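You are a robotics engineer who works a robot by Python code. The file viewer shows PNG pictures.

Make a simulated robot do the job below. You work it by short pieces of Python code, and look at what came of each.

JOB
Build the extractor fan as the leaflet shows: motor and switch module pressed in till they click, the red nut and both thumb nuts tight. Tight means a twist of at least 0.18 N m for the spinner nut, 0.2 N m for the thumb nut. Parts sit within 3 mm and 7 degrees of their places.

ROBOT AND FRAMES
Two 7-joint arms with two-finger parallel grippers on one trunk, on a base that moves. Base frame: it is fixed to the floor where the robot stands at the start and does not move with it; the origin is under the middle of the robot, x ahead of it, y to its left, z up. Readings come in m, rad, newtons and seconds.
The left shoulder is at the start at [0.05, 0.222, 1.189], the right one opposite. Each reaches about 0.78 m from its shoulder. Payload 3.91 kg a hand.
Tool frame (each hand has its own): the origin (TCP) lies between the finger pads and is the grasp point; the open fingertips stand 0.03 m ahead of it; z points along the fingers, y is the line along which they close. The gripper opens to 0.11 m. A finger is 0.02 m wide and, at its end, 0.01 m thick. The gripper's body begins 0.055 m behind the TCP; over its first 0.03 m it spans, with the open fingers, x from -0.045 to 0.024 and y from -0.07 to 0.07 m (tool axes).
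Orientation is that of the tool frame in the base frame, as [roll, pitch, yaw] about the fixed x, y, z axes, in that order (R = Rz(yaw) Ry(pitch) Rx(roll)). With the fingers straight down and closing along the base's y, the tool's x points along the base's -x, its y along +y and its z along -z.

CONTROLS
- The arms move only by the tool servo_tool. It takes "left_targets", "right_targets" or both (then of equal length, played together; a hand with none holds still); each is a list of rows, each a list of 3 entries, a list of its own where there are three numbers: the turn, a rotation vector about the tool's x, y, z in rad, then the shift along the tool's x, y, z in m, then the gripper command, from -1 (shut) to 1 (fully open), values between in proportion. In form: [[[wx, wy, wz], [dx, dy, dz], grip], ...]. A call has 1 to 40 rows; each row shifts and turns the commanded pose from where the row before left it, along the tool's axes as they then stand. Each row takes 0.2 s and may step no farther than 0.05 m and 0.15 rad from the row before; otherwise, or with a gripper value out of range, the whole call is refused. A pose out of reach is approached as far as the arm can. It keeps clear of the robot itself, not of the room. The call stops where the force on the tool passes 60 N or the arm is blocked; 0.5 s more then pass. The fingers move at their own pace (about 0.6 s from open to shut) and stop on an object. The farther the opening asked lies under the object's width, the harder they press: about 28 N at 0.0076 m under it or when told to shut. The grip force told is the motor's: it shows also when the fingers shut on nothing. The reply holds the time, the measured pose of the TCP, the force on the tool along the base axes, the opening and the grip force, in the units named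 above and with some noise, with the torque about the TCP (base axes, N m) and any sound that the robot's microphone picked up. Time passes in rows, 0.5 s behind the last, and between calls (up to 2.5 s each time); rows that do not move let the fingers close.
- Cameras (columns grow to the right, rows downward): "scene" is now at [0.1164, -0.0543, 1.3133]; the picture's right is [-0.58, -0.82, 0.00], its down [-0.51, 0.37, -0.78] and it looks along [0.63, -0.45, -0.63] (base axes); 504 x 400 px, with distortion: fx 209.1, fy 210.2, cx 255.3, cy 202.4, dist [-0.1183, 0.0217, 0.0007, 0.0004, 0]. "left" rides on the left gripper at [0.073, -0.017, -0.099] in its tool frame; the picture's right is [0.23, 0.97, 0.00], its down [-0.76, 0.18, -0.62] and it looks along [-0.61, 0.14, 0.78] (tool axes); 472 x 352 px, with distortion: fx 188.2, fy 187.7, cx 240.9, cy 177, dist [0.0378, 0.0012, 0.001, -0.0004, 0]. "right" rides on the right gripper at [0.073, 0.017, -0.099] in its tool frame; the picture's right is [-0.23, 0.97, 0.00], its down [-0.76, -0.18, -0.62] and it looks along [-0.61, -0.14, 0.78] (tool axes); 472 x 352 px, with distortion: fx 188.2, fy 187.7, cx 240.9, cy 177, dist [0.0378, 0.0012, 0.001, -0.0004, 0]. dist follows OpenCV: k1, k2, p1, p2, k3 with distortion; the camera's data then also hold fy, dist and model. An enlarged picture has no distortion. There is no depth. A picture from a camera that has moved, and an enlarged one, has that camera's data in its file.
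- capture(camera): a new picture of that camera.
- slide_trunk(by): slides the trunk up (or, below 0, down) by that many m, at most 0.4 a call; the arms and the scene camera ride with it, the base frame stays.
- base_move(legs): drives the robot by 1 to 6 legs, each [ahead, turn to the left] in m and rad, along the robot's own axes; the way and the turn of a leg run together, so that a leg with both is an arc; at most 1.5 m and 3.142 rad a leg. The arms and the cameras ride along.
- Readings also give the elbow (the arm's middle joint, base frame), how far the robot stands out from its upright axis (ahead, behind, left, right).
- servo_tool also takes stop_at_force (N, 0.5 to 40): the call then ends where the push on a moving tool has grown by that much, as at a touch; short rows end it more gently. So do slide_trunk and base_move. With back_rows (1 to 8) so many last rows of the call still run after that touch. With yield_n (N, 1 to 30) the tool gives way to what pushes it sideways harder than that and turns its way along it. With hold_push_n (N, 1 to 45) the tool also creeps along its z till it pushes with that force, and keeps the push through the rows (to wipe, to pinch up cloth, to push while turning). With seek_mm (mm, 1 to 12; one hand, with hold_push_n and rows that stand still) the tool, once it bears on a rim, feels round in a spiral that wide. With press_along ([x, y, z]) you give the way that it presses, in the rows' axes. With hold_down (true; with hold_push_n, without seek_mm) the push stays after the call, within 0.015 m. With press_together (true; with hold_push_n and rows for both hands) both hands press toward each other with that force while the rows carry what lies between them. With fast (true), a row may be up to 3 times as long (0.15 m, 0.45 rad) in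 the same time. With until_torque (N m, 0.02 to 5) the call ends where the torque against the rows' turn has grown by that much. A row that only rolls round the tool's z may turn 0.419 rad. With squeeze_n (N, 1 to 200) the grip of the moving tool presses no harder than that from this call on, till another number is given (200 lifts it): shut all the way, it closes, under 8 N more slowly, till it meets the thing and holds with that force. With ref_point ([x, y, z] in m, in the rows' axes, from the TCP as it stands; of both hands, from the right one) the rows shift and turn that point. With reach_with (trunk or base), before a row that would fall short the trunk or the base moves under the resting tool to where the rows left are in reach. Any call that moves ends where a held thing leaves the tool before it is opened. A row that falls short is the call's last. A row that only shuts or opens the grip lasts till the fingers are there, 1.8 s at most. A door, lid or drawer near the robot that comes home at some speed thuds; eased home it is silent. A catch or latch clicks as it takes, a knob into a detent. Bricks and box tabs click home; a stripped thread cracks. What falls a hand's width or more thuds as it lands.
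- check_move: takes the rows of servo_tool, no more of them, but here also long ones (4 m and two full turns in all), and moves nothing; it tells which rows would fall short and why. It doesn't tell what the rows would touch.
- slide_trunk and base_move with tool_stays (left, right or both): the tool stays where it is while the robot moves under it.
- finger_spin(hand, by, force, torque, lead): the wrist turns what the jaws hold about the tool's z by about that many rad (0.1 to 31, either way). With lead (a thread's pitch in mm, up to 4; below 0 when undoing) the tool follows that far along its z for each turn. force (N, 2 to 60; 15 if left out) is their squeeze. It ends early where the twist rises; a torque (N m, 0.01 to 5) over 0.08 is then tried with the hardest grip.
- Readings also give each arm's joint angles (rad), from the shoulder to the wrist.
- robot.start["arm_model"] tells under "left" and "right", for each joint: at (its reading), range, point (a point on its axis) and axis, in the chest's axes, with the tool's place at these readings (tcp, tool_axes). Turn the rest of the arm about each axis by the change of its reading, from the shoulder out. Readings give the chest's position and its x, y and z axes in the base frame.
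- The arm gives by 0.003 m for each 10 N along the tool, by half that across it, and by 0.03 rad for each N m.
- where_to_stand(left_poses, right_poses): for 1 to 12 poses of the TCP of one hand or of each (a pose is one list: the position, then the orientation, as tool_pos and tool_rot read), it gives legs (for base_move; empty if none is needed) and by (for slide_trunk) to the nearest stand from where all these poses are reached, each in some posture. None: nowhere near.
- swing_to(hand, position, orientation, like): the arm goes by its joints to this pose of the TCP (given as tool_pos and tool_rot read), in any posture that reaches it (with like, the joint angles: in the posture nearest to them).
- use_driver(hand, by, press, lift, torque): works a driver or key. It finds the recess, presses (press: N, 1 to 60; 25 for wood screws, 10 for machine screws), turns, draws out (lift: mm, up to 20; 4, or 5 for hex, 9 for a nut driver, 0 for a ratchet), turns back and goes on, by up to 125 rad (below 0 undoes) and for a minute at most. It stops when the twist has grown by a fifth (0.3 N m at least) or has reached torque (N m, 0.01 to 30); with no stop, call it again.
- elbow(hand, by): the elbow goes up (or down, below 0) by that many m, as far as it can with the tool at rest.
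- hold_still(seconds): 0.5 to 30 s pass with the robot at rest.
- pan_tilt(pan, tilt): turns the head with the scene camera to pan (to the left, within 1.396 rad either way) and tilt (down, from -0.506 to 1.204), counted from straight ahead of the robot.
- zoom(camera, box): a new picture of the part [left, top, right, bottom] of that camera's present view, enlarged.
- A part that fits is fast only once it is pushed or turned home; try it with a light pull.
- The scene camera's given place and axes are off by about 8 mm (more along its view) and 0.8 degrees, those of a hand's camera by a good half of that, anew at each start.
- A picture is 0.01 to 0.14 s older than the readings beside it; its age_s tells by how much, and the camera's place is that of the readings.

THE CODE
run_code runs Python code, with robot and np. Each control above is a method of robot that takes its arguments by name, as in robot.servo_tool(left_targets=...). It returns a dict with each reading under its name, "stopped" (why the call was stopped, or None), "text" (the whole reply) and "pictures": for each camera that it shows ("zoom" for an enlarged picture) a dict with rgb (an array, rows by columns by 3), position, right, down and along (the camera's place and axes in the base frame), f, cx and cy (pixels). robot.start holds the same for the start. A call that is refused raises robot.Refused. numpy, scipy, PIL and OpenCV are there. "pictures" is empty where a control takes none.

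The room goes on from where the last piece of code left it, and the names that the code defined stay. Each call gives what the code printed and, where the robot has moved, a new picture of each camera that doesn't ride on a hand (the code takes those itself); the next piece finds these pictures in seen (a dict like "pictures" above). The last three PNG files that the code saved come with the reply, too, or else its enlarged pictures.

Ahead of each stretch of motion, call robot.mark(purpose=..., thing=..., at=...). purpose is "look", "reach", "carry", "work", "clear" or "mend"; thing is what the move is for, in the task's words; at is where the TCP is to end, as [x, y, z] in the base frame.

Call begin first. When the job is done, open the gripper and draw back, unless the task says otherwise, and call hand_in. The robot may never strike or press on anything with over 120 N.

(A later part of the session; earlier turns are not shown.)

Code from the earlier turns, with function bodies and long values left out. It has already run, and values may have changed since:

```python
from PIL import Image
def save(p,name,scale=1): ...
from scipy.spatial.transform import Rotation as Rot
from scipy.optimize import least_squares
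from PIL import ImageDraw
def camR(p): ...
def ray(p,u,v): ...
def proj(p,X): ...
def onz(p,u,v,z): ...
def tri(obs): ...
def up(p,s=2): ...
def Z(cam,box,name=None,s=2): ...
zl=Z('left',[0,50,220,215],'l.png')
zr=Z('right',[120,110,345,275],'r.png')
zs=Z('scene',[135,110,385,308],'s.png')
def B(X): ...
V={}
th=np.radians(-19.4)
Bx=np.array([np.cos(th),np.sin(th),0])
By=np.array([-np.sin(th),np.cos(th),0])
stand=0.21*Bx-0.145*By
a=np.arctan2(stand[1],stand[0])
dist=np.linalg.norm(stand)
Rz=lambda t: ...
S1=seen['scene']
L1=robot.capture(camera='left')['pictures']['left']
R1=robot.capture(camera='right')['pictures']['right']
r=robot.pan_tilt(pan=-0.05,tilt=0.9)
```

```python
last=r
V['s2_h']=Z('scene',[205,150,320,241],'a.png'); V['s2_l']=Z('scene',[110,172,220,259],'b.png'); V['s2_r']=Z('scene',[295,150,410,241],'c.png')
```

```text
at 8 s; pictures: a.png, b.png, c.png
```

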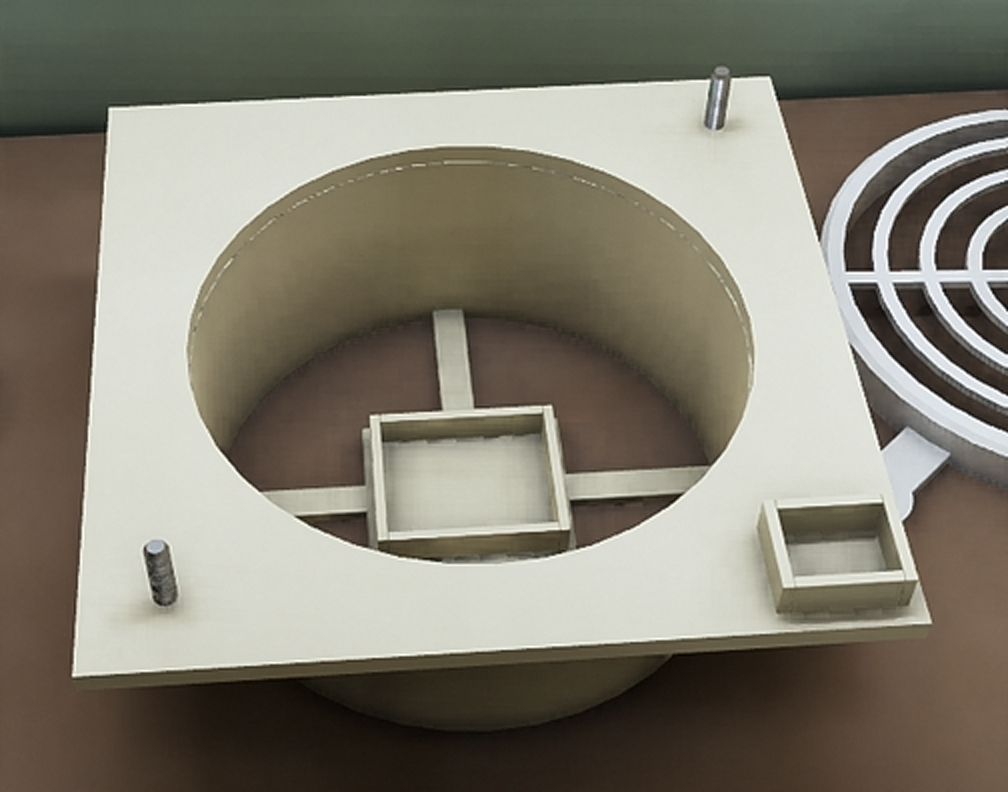

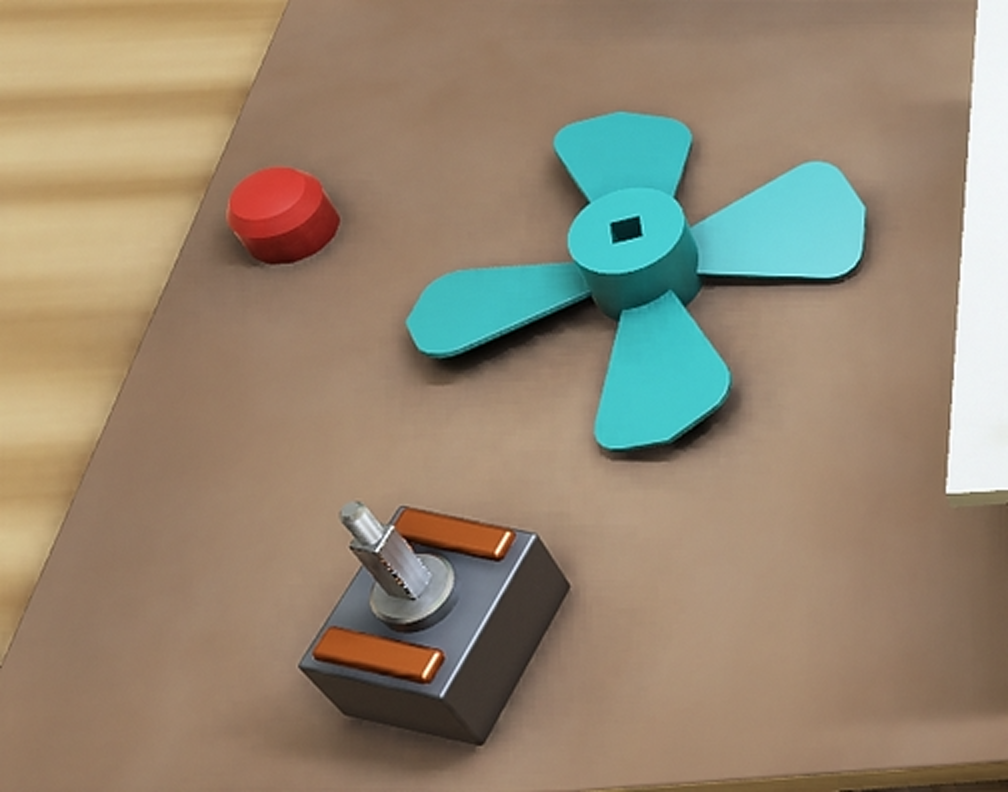

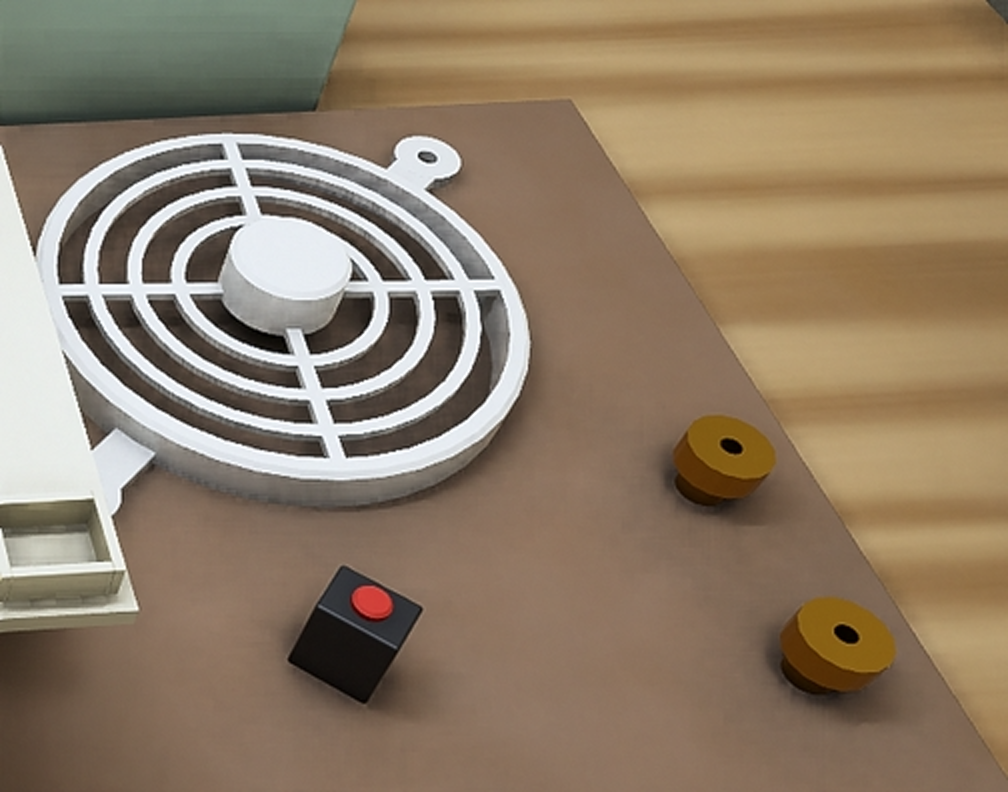

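```python
def cap(c,name=None,s=2):
    p=up(robot.capture(camera=c)['pictures'][c],s); p['cam']=c
    if name: save(p,name)
    return p
def ZA(cam,X,half,name=None,s=2):
    # zoom around world point X, half-width in raw px
    p=robot.capture(camera=cam)['pictures'][cam]; u,v=proj(p,X)[0]; H,W=p['rgb'].shape[:2]
    hw=half; hh=half*H/W
    u=min(max(u,hw),W-hw); v=min(max(v,hh),H-hh)
    return Z(cam,[u-hw,v-hh,u+hw,v+hh],name,s)
def W(b): return b[0]*Bx+b[1]*By+np.array([0,0,b[2]])
cap('left','l.png');cap('right','r.png')
V['l2_h']=ZA('left',W([0.674,-0.188,0.91]),85,'lh.png')
```

```text
at 8 s; pictures: l.png, r.png, lh.png
```

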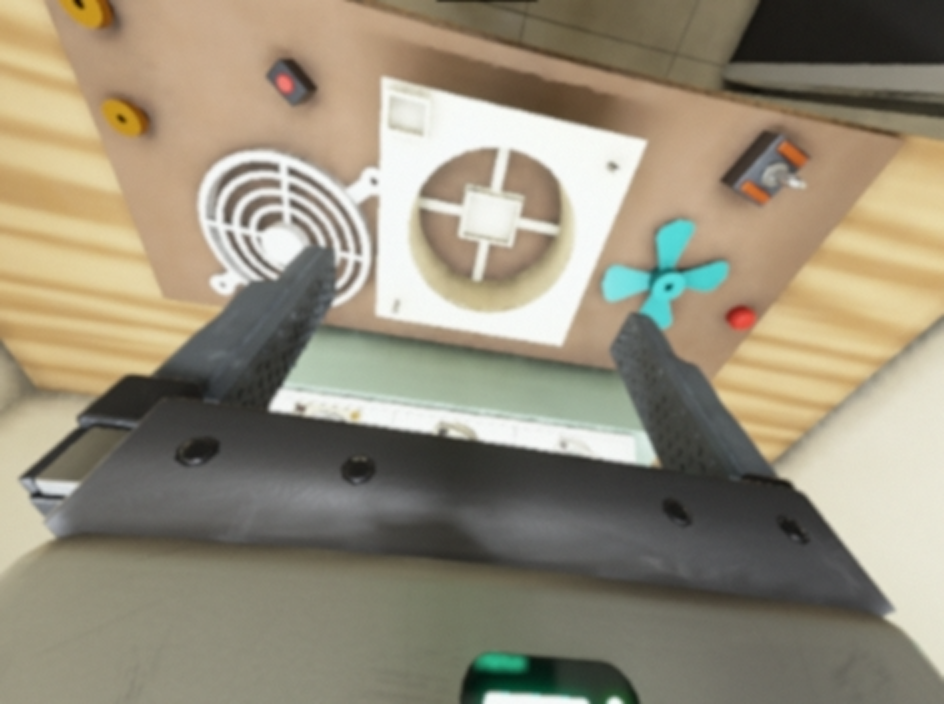

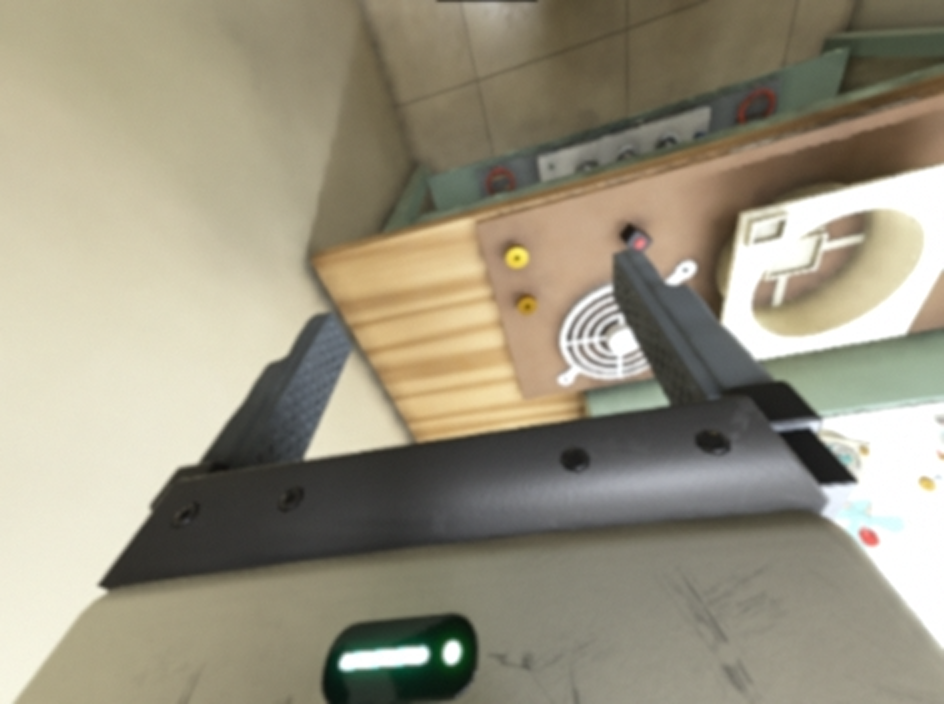

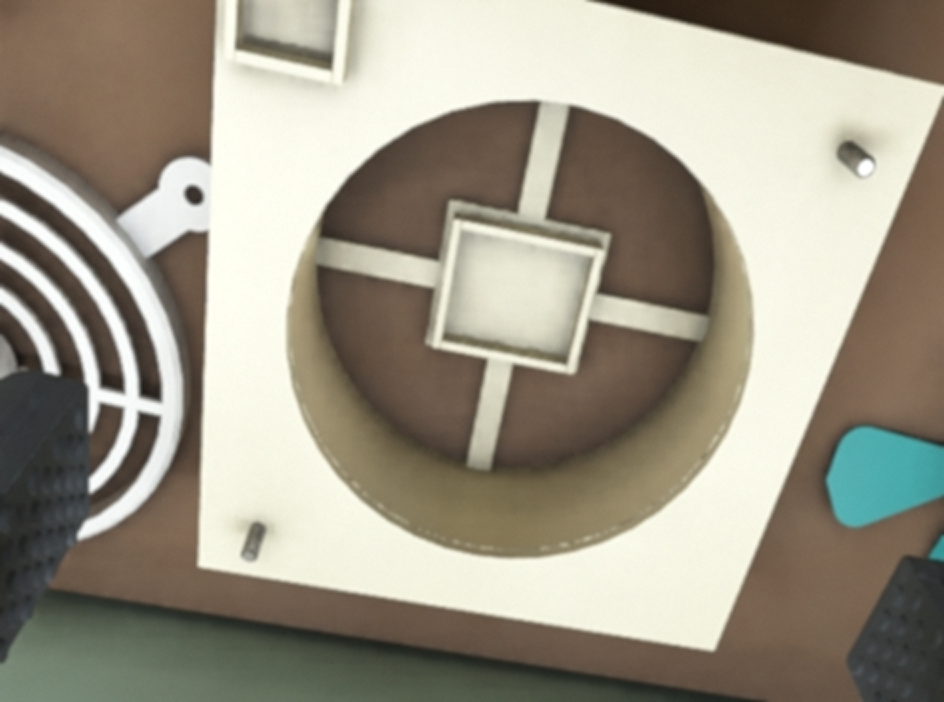

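```python
V['l2_h']=Z('left',[150,28,360,185],'a.png'); V['l2_l']=Z('left',[280,55,440,174],'b.png'); V['l2_r']=Z('left',[10,0,220,157],'c.png')
```

```text
at 8 s; pictures: a.png, b.png, c.png
```

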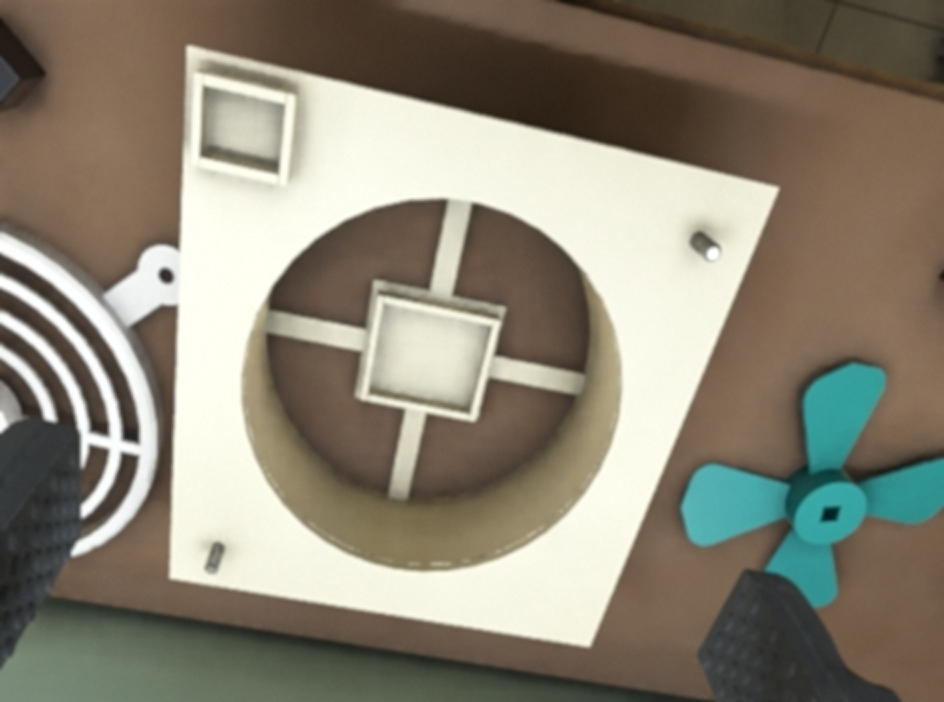

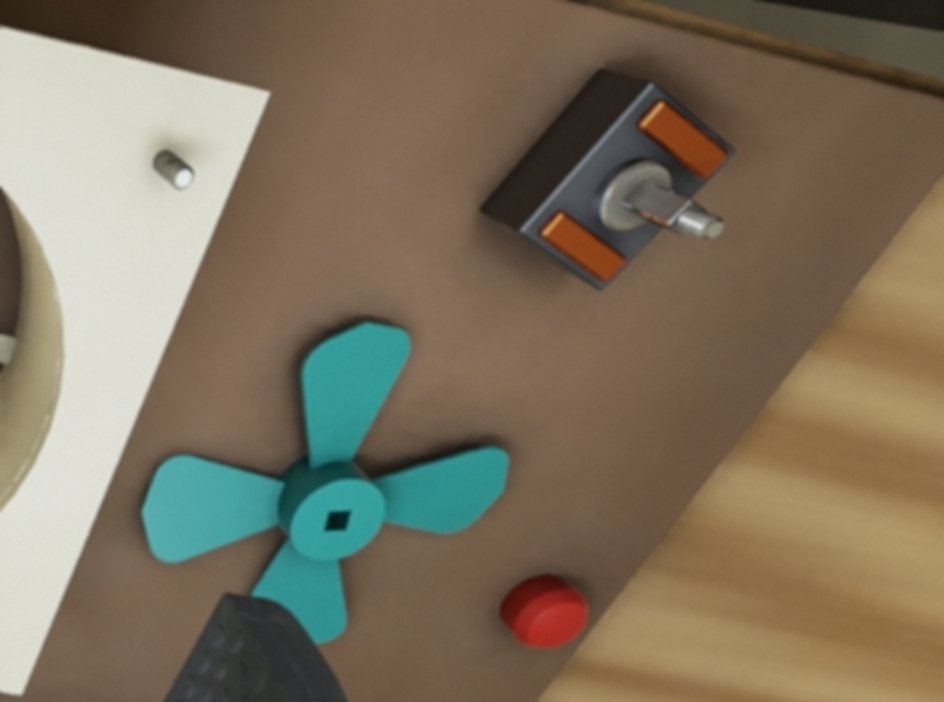

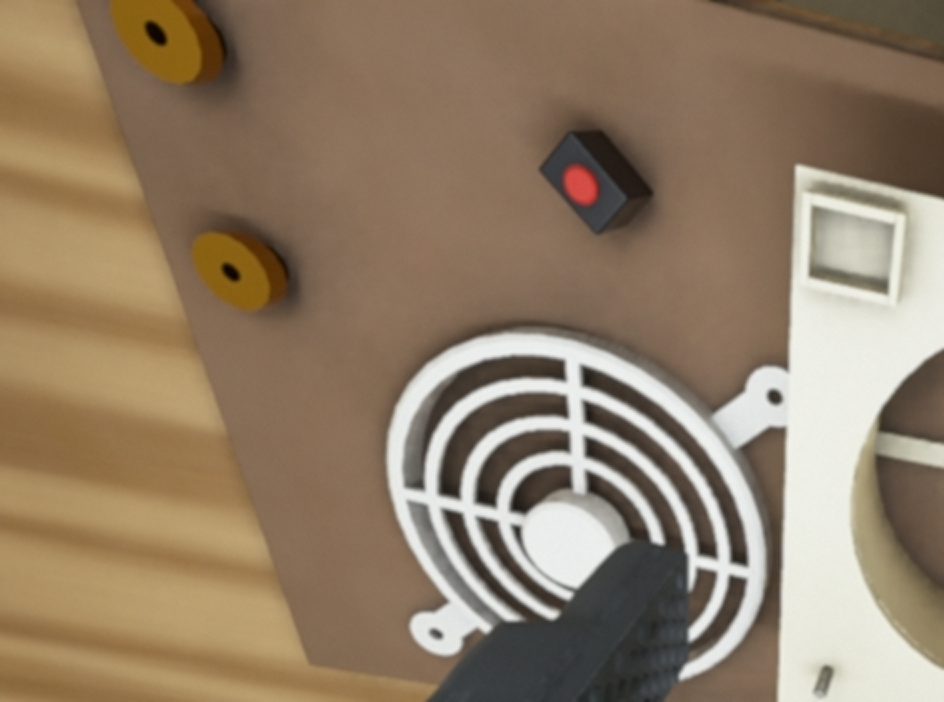

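```python
V['r2_h']=Z('right',[325,75,472,185],'a.png'); V['r2_r']=Z('right',[225,98,365,202],'b.png'); save(V['s0_h'],'c.png')
```

```text
at 8 s; pictures: a.png, b.png, c.png
```

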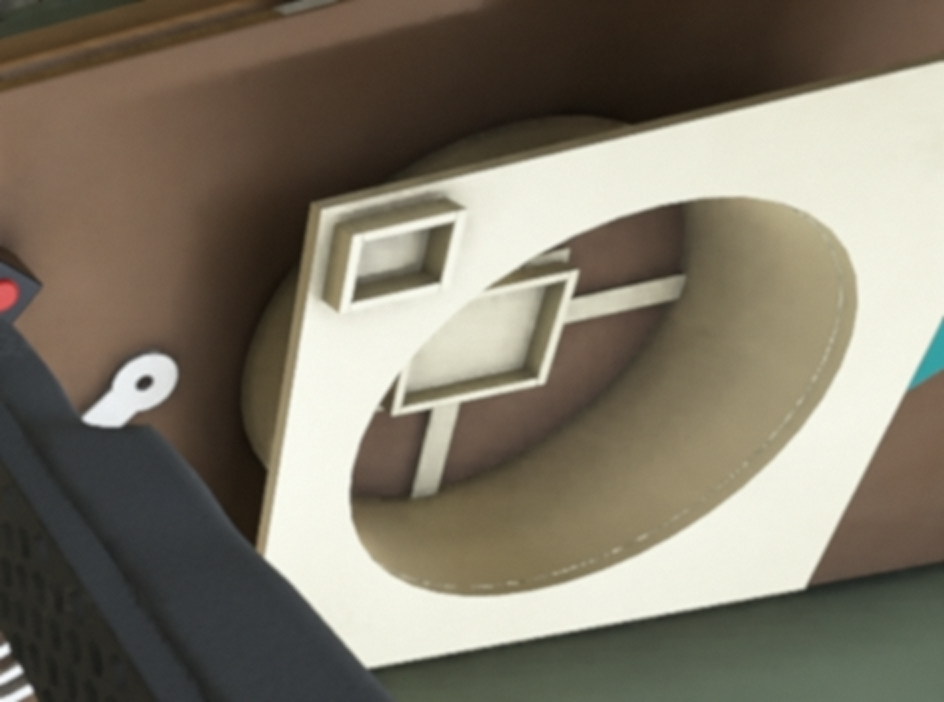

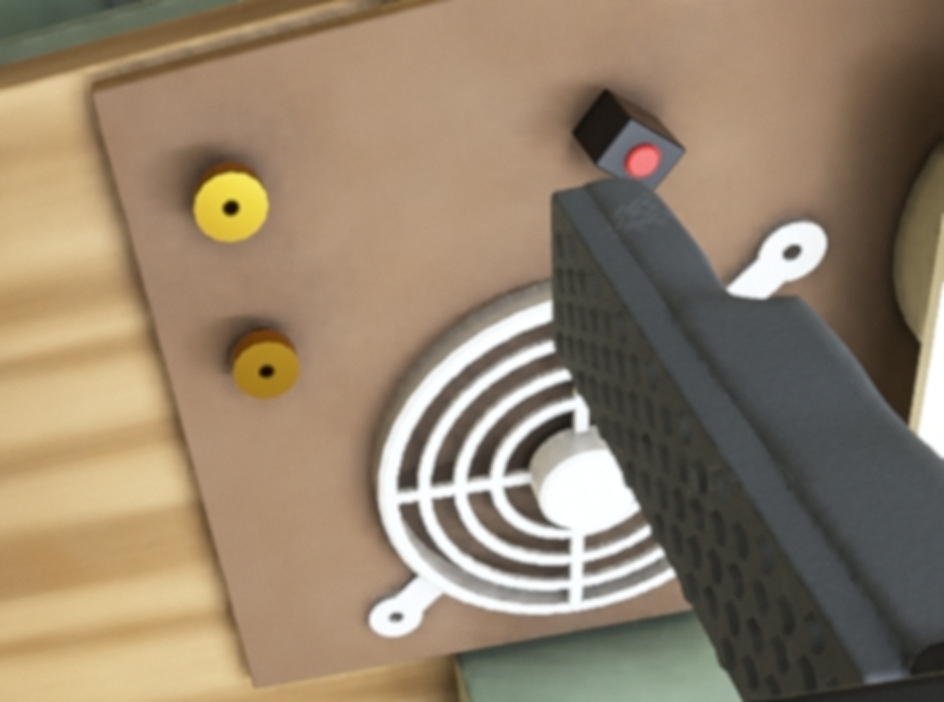

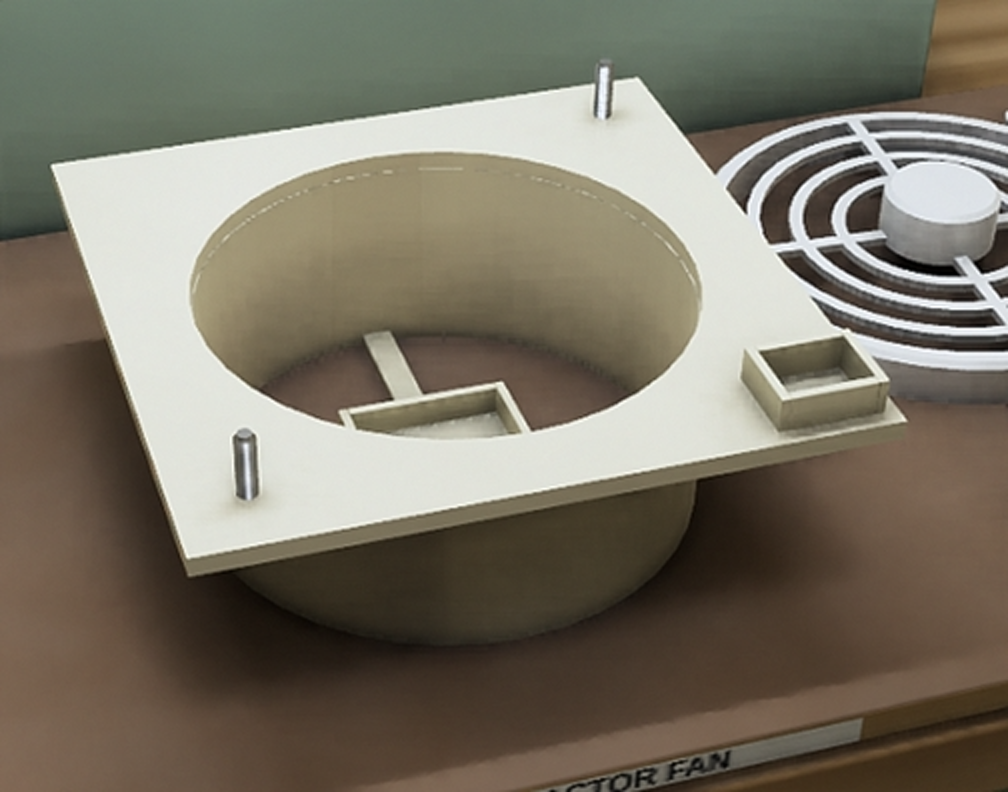

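```python
save(V['s0_l'],'a.png');save(V['l0_l'],'b.png');save(V['l1_l'],'c.png')
```

```text
at 8 s; pictures: a.png, b.png, c.png
```

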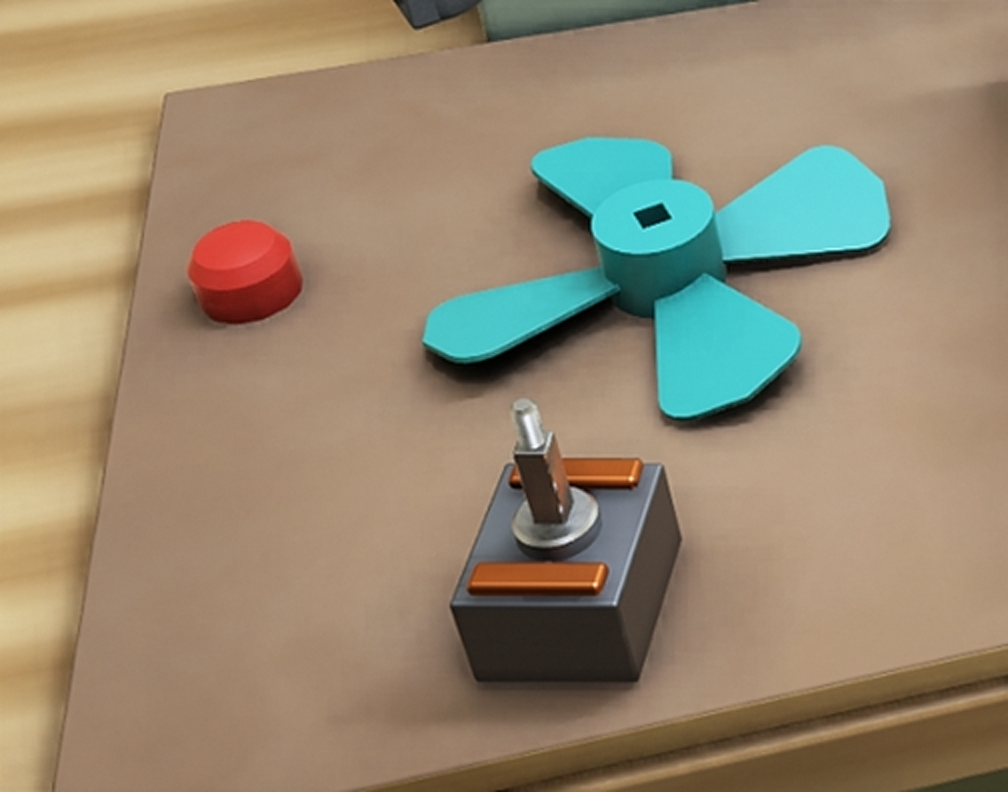

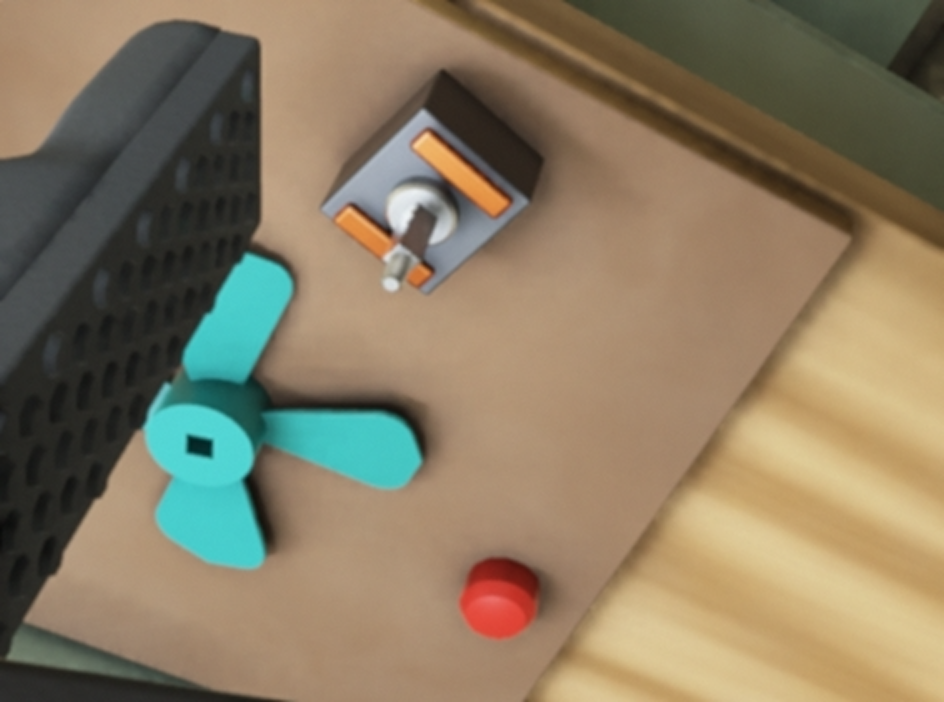

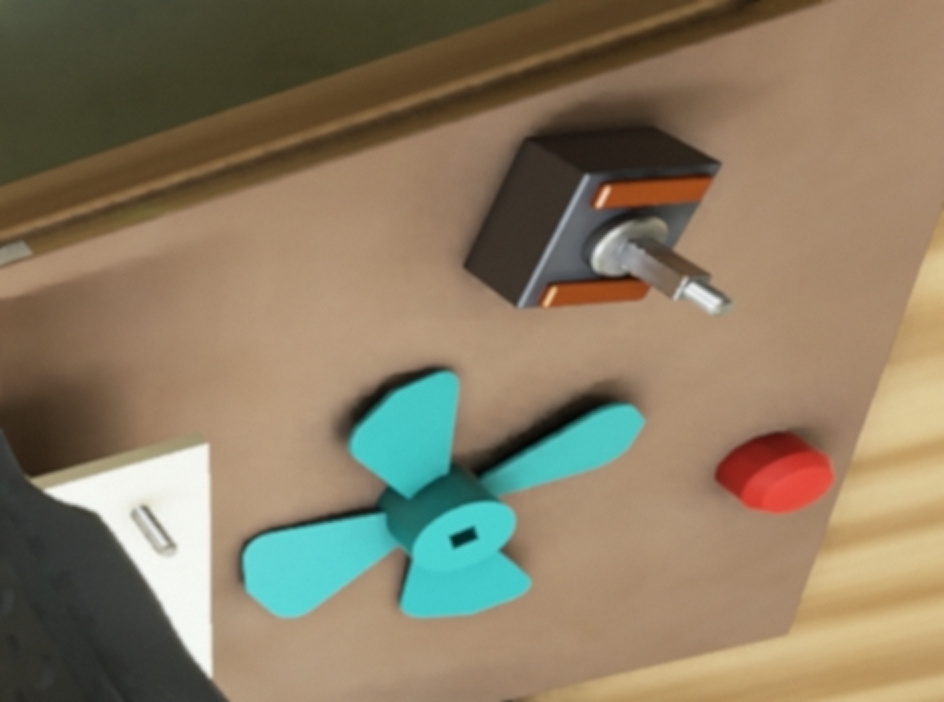

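```python
V['l0_a']=zl;V['r0_a']=zr;V['s0_a']=zs
OBS={
's2_h':dict(hFL=(73,677),hFR=(931,624),hBL=(108,107),hBR=(770,76),sBL=(370,415),sBR=(553,405),sFL=(377,541),sFR=(570,530),kBL=(763,501),kBR=(892,495),kFL=(781,587),kFR=(917,579),tFL=(155,547),tBR=(722,71)),
'l2_h':dict(hFR=(187,45),hFL=(779,187),hBL=(591,647),hBR=(170,578),sFR=(376,293),sFL=(502,319),sBL=(475,421),sBR=(360,399),kFR=(194,72),kFL=(297,94),kBL=(286,185),kBR=(191,166),tFL=(712,253),tBR=(211,569),imp=(830,514)),
'l2_l':dict(hFL=(270,92),hBL=(22,695),tFL=(183,179),mFR=(651,84),mFL=(735,151),mBL=(601,289),mBR=(522,231),bFR=(603,69),bBR=(481,209),tip=(715,230),imp=(337,520),red=(553,622)),
'l2_r':dict(hFR=(796,165),n1=(155,33),n2=(231,271),btn=(580,185),e1=(775,396),e2=(436,633),matBR=(309,663),tBR=(820,693)),
'r2_h':dict(hFR=(320,208),hBL=(806,588),sFL=(578,270),sBL=(544,382),sBR=(393,414),kFR=(354,233),kFL=(466,208),kBL=(442,289),kBR=(340,311),e1=(145,381)),
'r2_r':dict(n1=(231,207),n2=(266,371),btn=(644,161),e1=(792,252),e2=(396,617),matFR=(94,92),matBR=(254,686)),
's0_h':dict(hFL=(187,559),hFR=(907,421),hBL=(51,164),hBR=(638,77),sBL=(339,410),sBR=(503,382),kBL=(745,349),kBR=(849,331),kFL=(782,401),kFR=(890,380),tFL=(244,433),tBR=(604,62)),
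's0_l':dict(mFL=(451,604),mFR=(618,604),mBR=(662,464),mBL=(506,464),bFL=(476,681),bFR=(638,681),bBR=(682,539),tip=(523,404),imp=(651,215),red=(238,242),matBL=(165,94)),
'l0_l':dict(mFR=(425,109),mFL=(529,201),mBL=(427,294),mBR=(321,209),bFR=(444,69),bFL=(544,160),tip=(391,284),imp=(199,445),red=(498,609)),
'l1_l':dict(mFR=(586,175),mFL=(721,164),mBR=(521,307),bFR=(526,138),bFL=(652,127),bBR=(465,266),tip=(722,307),imp=(463,537),red=(790,482),matBL=(788,633),hFL=(209,444),tFL=(168,550)),
'l1_r':dict(n1=(185,404),btn=(500,357),e1=(689,371),matFR=(64,323),hFR=(697,329)),
's2_l':dict(mFL=(298,666),mFR=(441,697),mBR=(537,533),mBL=(402,506),bFL=(345,714),bFR=(481,745),bBR=(571,587),tip=(351,510),imp=(625,229),red=(270,192),hFL=(946,493)),
's2_r':dict(n1=(846,633),n2=(731,446),btn=(372,601),e2=(427,157),matBR=(571,99),hFR=(138,610)),
's1_h':dict(n1=(969,98),n2=(885,77),btn=(769,218),e2=(681,76),matBR=(739,20),hBR=(350,190),tBR=(302,199),tFL=(43,612),hFL=(47,722)),
'r0_a':dict(hFL=(768,290),hFR=(436,264),imp=(842,393),tFL=(732,334),btn=(309,247),n1=(88,203),e2=(203,429),e1=(410,305),matFR=(22,117)),
'l0_a':dict(hFL=(447,292),tFL=(356,327),sBL=(318,375),sBR=(196,325)),
}
P0=dict(hx=0.573,hy=-0.397,hpsi=th,hz=0.92,ha=0.102,su=0.024,sv=0.029,sz=0.86,ku=-0.082,kv=-0.082,kau=0.014,kav=0.017,kz=0.932,sd=0.08,tz=0.94,
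 mx=0.579,my=-0.1325,mpsi=th-0.35,ml=0.025,mw=0.02,mz=0.87,matz=0.84,tipz=0.905)
for n in ['imp','red','n1','n2','btn','e1','e2','matBR','matFR','matBL']:
    X,_=tri([(V[v],*o[n]) for v,o in OBS.items() if n in o])
    for i,c in enumerate('xyz'):
        if not(n.startswith('mat') and c=='z'): P0[n+'_'+c]=X[i]
SG=dict(FL=(-1,1),FR=(-1,-1),BL=(1,1),BR=(1,-1))
def loc(x,y,psi,u,v,z): 
    c,s=np.cos(psi),np.sin(psi); return np.stack(np.broadcast_arrays(x+c*u-s*v,y+s*u+c*v,z),-1)
def mpt(P,n):
    if n+'_x' in P: return np.array([P[n+'_x'],P[n+'_y'],P.get(n+'_z',P['matz'])])
    if n=='tip': return np.array([P['mx'],P['my'],P['tipz']])
    a,b=SG[n[1:]]; H=(P['hx'],P['hy'],P['hpsi']); M=(P['mx'],P['my'],P['mpsi'])
    return {'h':lambda:loc(*H,a*P['ha'],b*P['ha'],P['hz']),'s':lambda:loc(*H,a*P['su'],b*P['sv'],P['sz']),
     'k':lambda:loc(*H,P['ku']+a*P['kau'],P['kv']+b*P['kav'],P['kz']),'t':lambda:loc(*H,a*P['sd'],b*P['sd'],P['tz']),
     'm':lambda:loc(*M,a*P['ml'],b*P['mw'],P['mz']),'b':lambda:loc(*M,a*P['ml'],b*P['mw'],P['matz'])}[n[0]]()
def orth(R):
    u,_,vt=np.linalg.svd(R); return u@vt
def cpose(P,v,p=None):
    p=V[v] if p is None else p; c=p['cam'][0]; st=v.split('_')[0]
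    if '_R' not in p: p['_R']=orth(camR(p))
    R=p['_R']; e=np.array([P.get(f'C{c}{i}',0) for i in range(6)])+np.array([P.get(f'N{st}_{i}',0) for i in range(6)])
    return np.array(p['position'])+R@e[:3], R@Rot.from_rotvec(e[3:]).as_matrix()
def pj(P,v,X,p=None,pose=None):
    p=V[v] if p is None else p
    o,R=cpose(P,v,p) if pose is None else pose; c=(np.atleast_2d(X)-o)@R
    f=p['f']*(1+P.get('F'+p['cam'][0],0))
    return np.stack([f*c[:,0]/c[:,2]+p['cx'],f*c[:,1]/c[:,2]+p['cy']],-1)
def fixed(P,v):
    q=dict(V[v]); o,R=cpose(P,v); q['position']=o; q['right'],q['down'],q['along']=R.T; q['f']=q['f']*(1+P.get('F'+q['cam'][0],0)); return q
PRI={}
for c,sp,sr in (('s',0.006,0.010),('l',0.003,0.006),('r',0.003,0.006)):
    for i in range(6): P0[f'C{c}{i}']=0; PRI[f'C{c}{i}']=(0,sp if i<3 else sr)
def addst(P,st,sp=0.0004,sr=0.0008):
    for i in range(6): P.setdefault(f'N{st}_{i}',0); PRI[f'N{st}_{i}']=(0,sp if i<3 else sr)
for st in set(v.split('_')[0] for v in OBS): addst(P0,st)
def res_pts(P):
    r=[]
    for v,o in OBS.items():
        r.append((pj(P,v,np.array([mpt(P,n) for n in o]))-np.array(list(o.values()))).ravel()/1.2)
    return np.concatenate(r)
def solve(P,free,resf,loss='soft_l1',nfev=50):
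    pk=[k for k in free if k in PRI]
    def f(x):
        Q=dict(P);Q.update(zip(free,x))
        return np.concatenate([resf(Q),[(Q[k]-PRI[k][0])/PRI[k][1] for k in pk]])
    s=least_squares(f,[P[k] for k in free],loss=loss,f_scale=2,x_scale=1e-3,max_nfev=nfev)
    Q=dict(P);Q.update(zip(free,s.x)); sd=np.sqrt(np.diag(np.linalg.pinv(s.jac.T@s.jac)))
    return Q,dict(zip(free,sd))
P,SD=solve(P0,list(P0),res_pts)
print('rms',np.sqrt(np.mean(res_pts(P)**2))*1.2)
print('; '.join(f'{k} {P[k]:.4f}±{SD[k]:.4f}' for k in P if k[0]!='N'))
for st in sorted(set(v.split('_')[0] for v in OBS)): print(st,np.array([P[f'N{st}_{i}'] for i in range(6)]))
for v,o in OBS.items():
    e=pj(P,v,np.array([mpt(P,n) for n in o]))-np.array(list(o.values())); print(v,{n:np.round(x,1).tolist() for n,x in zip(o,e) if np.linalg.norm(x)>2.5})
```

```text
rms 1.0678821927065563
hx 0.5673±0.0012; hy -0.3852±0.0012; hpsi -0.3196±0.0017; hz 0.9346±0.0019; ha 0.0999±0.0002; su 0.0234±0.0002; sv 0.0274±0.0001; sz 0.8762±0.0020; ku -0.0819±0.0003; kv -0.0799±0.0002; kau 0.0126±0.0001; kav 0.0156±0.0001; kz 0.9451±0.0020; sd 0.0790±0.0002; tz 0.9543±0.0019; mx 0.5547±0.0010; my -0.1288±0.0010; mpsi -0.6153±0.0029; ml 0.0234±0.0001; mw 0.0193±0.0001; mz 0.8898±0.0019; matz 0.8629±0.0019; tipz 0.9319±0.0019; imp_x 0.6632±0.0013; imp_y -0.1957±0.0012; imp_z 0.8866±0.0020; red_x 0.7271±0.0015; red_y -0.0951±0.0012; red_z 0.8784±0.0021; n1_x 0.3815±0.0013; n1_y -0.6605±0.0014; n1_z 0.8841±0.0020; n2_x 0.4478±0.0014; n2_y -0.6823±0.0015; n2_z 0.8840±0.0021; btn_x 0.4380±0.0012; btn_y -0.5337±0.0012; btn_z 0.8955±0.0020; e1_x 0.5193±0.0013; e1_y -0.4945±0.0013; e1_z 0.8684±0.0021; e2_x 0.6086±0.0017; e2_y -0.6995±0.0017; e2_z 0.8682±0.0021; matBR_x 0.6188±0.0017; matBR_y -0.7801±0.0018; matFR_x 0.3274±0.0013; matFR_y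 -0.6826±0.0014; matBL_x 0.8438±0.0017; matBL_y -0.0987±0.0014; Cs0 -0.0014±0.0008; Cs1 0.0021±0.0016; Cs2 0.0094±0.0015; Cs3 0.0124±0.0010; Cs4 -0.0010±0.0014; Cs5 -0.0051±0.0014; Cl0 -0.0005±0.0009; Cl1 -0.0011±0.0016; Cl2 0.0006±0.0015; Cl3 0.0044±0.0013; Cl4 0.0012±0.0013; Cl5 0.0027±0.0014; Cr0 0.0059±0.0012; Cr1 -0.0020±0.0018; Cr2 -0.0055±0.0016; Cr3 -0.0037±0.0020; Cr4 0.0040±0.0015; Cr5 -0.0030±0.0016
l0 [ 0.0001 -0.0004  0.0001  0.0005  0.0005  0.0001]
l1 [ 0.0001 -0.      0.0002  0.0001  0.0002 -0.0005]
l2 [-0.0002  0.0004 -0.0003 -0.0005 -0.0007  0.0005]
r0 [-0.      0.     -0.0001 -0.      0.      0.0001]
r2 [ 0.0001 -0.      0.     -0.      0.     -0.0001]
s0 [-0.0001 -0.      0.0001  0.0002 -0.0001 -0.0005]
s1 [ 0.0001 -0.0001 -0.0001  0.0003 -0.      0.0003]
s2 [ 0.0001  0.0001  0.     -0.0005  0.0001  0.0002]
s2_h {'kFL': [2.5, 0.9]}
l2_h {}
l2_l {'bFR': [-2.5, -0.3]}
l2_r {}
r2_h {'kBL': [5.5, -1.9]}
r2_r {}
s0_h {}
s0_l {'red': [-0.4, 6.5]}
l0_l {'red': [-2.8, 2.8]}
l1_l {'mBR': [-3.7, 0.3], 'tip': [2.8, 1.4], 'red': [0.6, 4.7]}
l1_r {}
s2_l {'red': [0.8, 3.9]}
s2_r {}
s1_h {}
r0_a {}
l0_a {}
at 8 s; pictures: none, as the robot has not moved
```

```python
def toolR(r,h): return Rot.from_euler('xyz',r[h+'_tool_rot']).as_matrix()
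def toolp(r,h): return np.array(r[h+'_tool_pos'])
V['l2_f']=Z('left',[130,85,370,264]); V['r2_f']=Z('right',[115,85,355,264])
for v,h,n in (('l2_f','left','a.png'),('r2_f','right','b.png')):
    im=Image.fromarray(V[v]['rgb']); d=ImageDraw.Draw(im)
    for sy in (-1,1):
        T=np.array([[0.01,sy*0.055,0],[0.01,sy*0.055,0.03],[-0.01,sy*0.055,0.03],[-0.01,sy*0.055,0]])
        uv=pj(P,v,T@toolR(last,h).T+toolp(last,h)); d.line([tuple(x) for x in uv],fill=(255,0,0)); print(v,uv.round(1).tolist())
    im.save(n)
    print((V[v]['position']-toolp(last,h))@toolR(last,h)); print(toolR(last,h).T@camR(V[v]))
    p=V[v[0]+'0_h'];print((p['position']-toolp(robot.start,h))@toolR(robot.start,h)); print(toolR(robot.start,h).T@camR(p))
```

```text
l2_f [[106.6, 236.8], [164.6, 156.2], [164.1, 250.7], [111.7, 341.6]]
l2_f [[777.3, 366.9], [723.7, 274.1], [681.7, 350.8], [723.4, 448.6]]
[ 0.0735 -0.0183 -0.0992]
[[ 0.2284 -0.7627 -0.6051]
 [ 0.9736  0.1802  0.1406]
 [ 0.0018 -0.6212  0.7836]]
[ 0.0736 -0.0181 -0.0987]
[[ 0.2273 -0.7609 -0.6079]
 [ 0.9737  0.1766  0.1432]
 [-0.0016 -0.6244  0.7811]]
r2_f [[155.4, 367.8], [206.3, 276.8], [247.1, 350.2], [207.2, 445.4]]
r2_f [[793.8, 246.3], [743.6, 165.5], [745.4, 255.3], [791.1, 344.7]]
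[ 0.0746  0.0153 -0.0989]
[[-0.2285 -0.7604 -0.608 ]
 [ 0.9736 -0.1781 -0.1431]
 [ 0.0004 -0.6246  0.7809]]
[ 0.0734  0.0161 -0.1002]
[[-0.2288 -0.7609 -0.6071]
 [ 0.9735 -0.1794 -0.142 ]
 [-0.0009 -0.6235  0.7818]]
at 8 s; pictures: a.png, b.png
```

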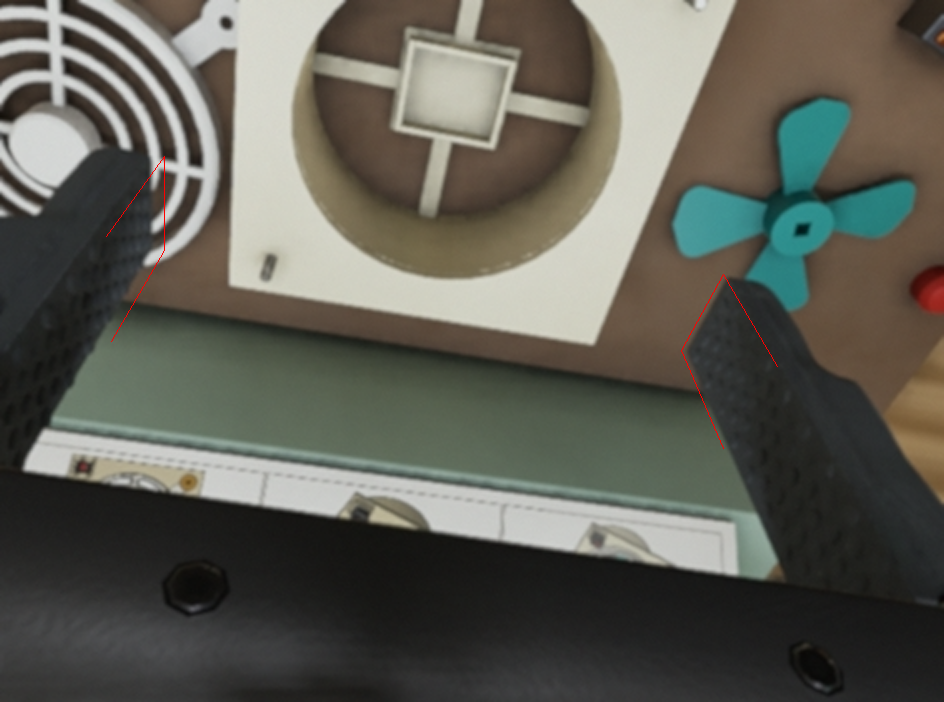

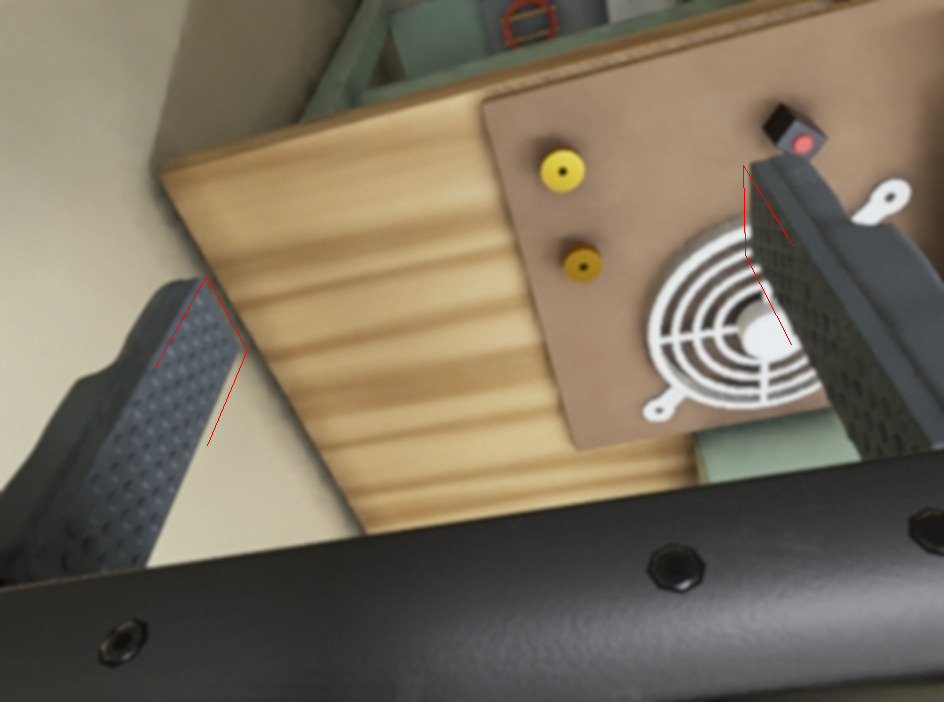

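```python
V['l2_f1']=Z('left',[125,105,205,165],s=1.5);V['l2_f2']=Z('left',[275,140,355,200],s=1.5);V['r2_f1']=Z('right',[125,140,205,200],s=1.5);V['r2_f2']=Z('right',[275,110,355,170],s=1.5)
def gam(a,g=0.6): return (255*(a/255.)**g).astype(np.uint8)
Image.fromarray(gam(np.hstack([V['l2_f1']['rgb'],V['l2_f2']['rgb']]))).save('a.png');Image.fromarray(gam(np.hstack([V['r2_f1']['rgb'],V['r2_f2']['rgb']]))).save('b.png'); print(V['l2_f1']['rgb'].shape)
```

```text
(526, 708, 3)
at 8 s; pictures: a.png, b.png
```

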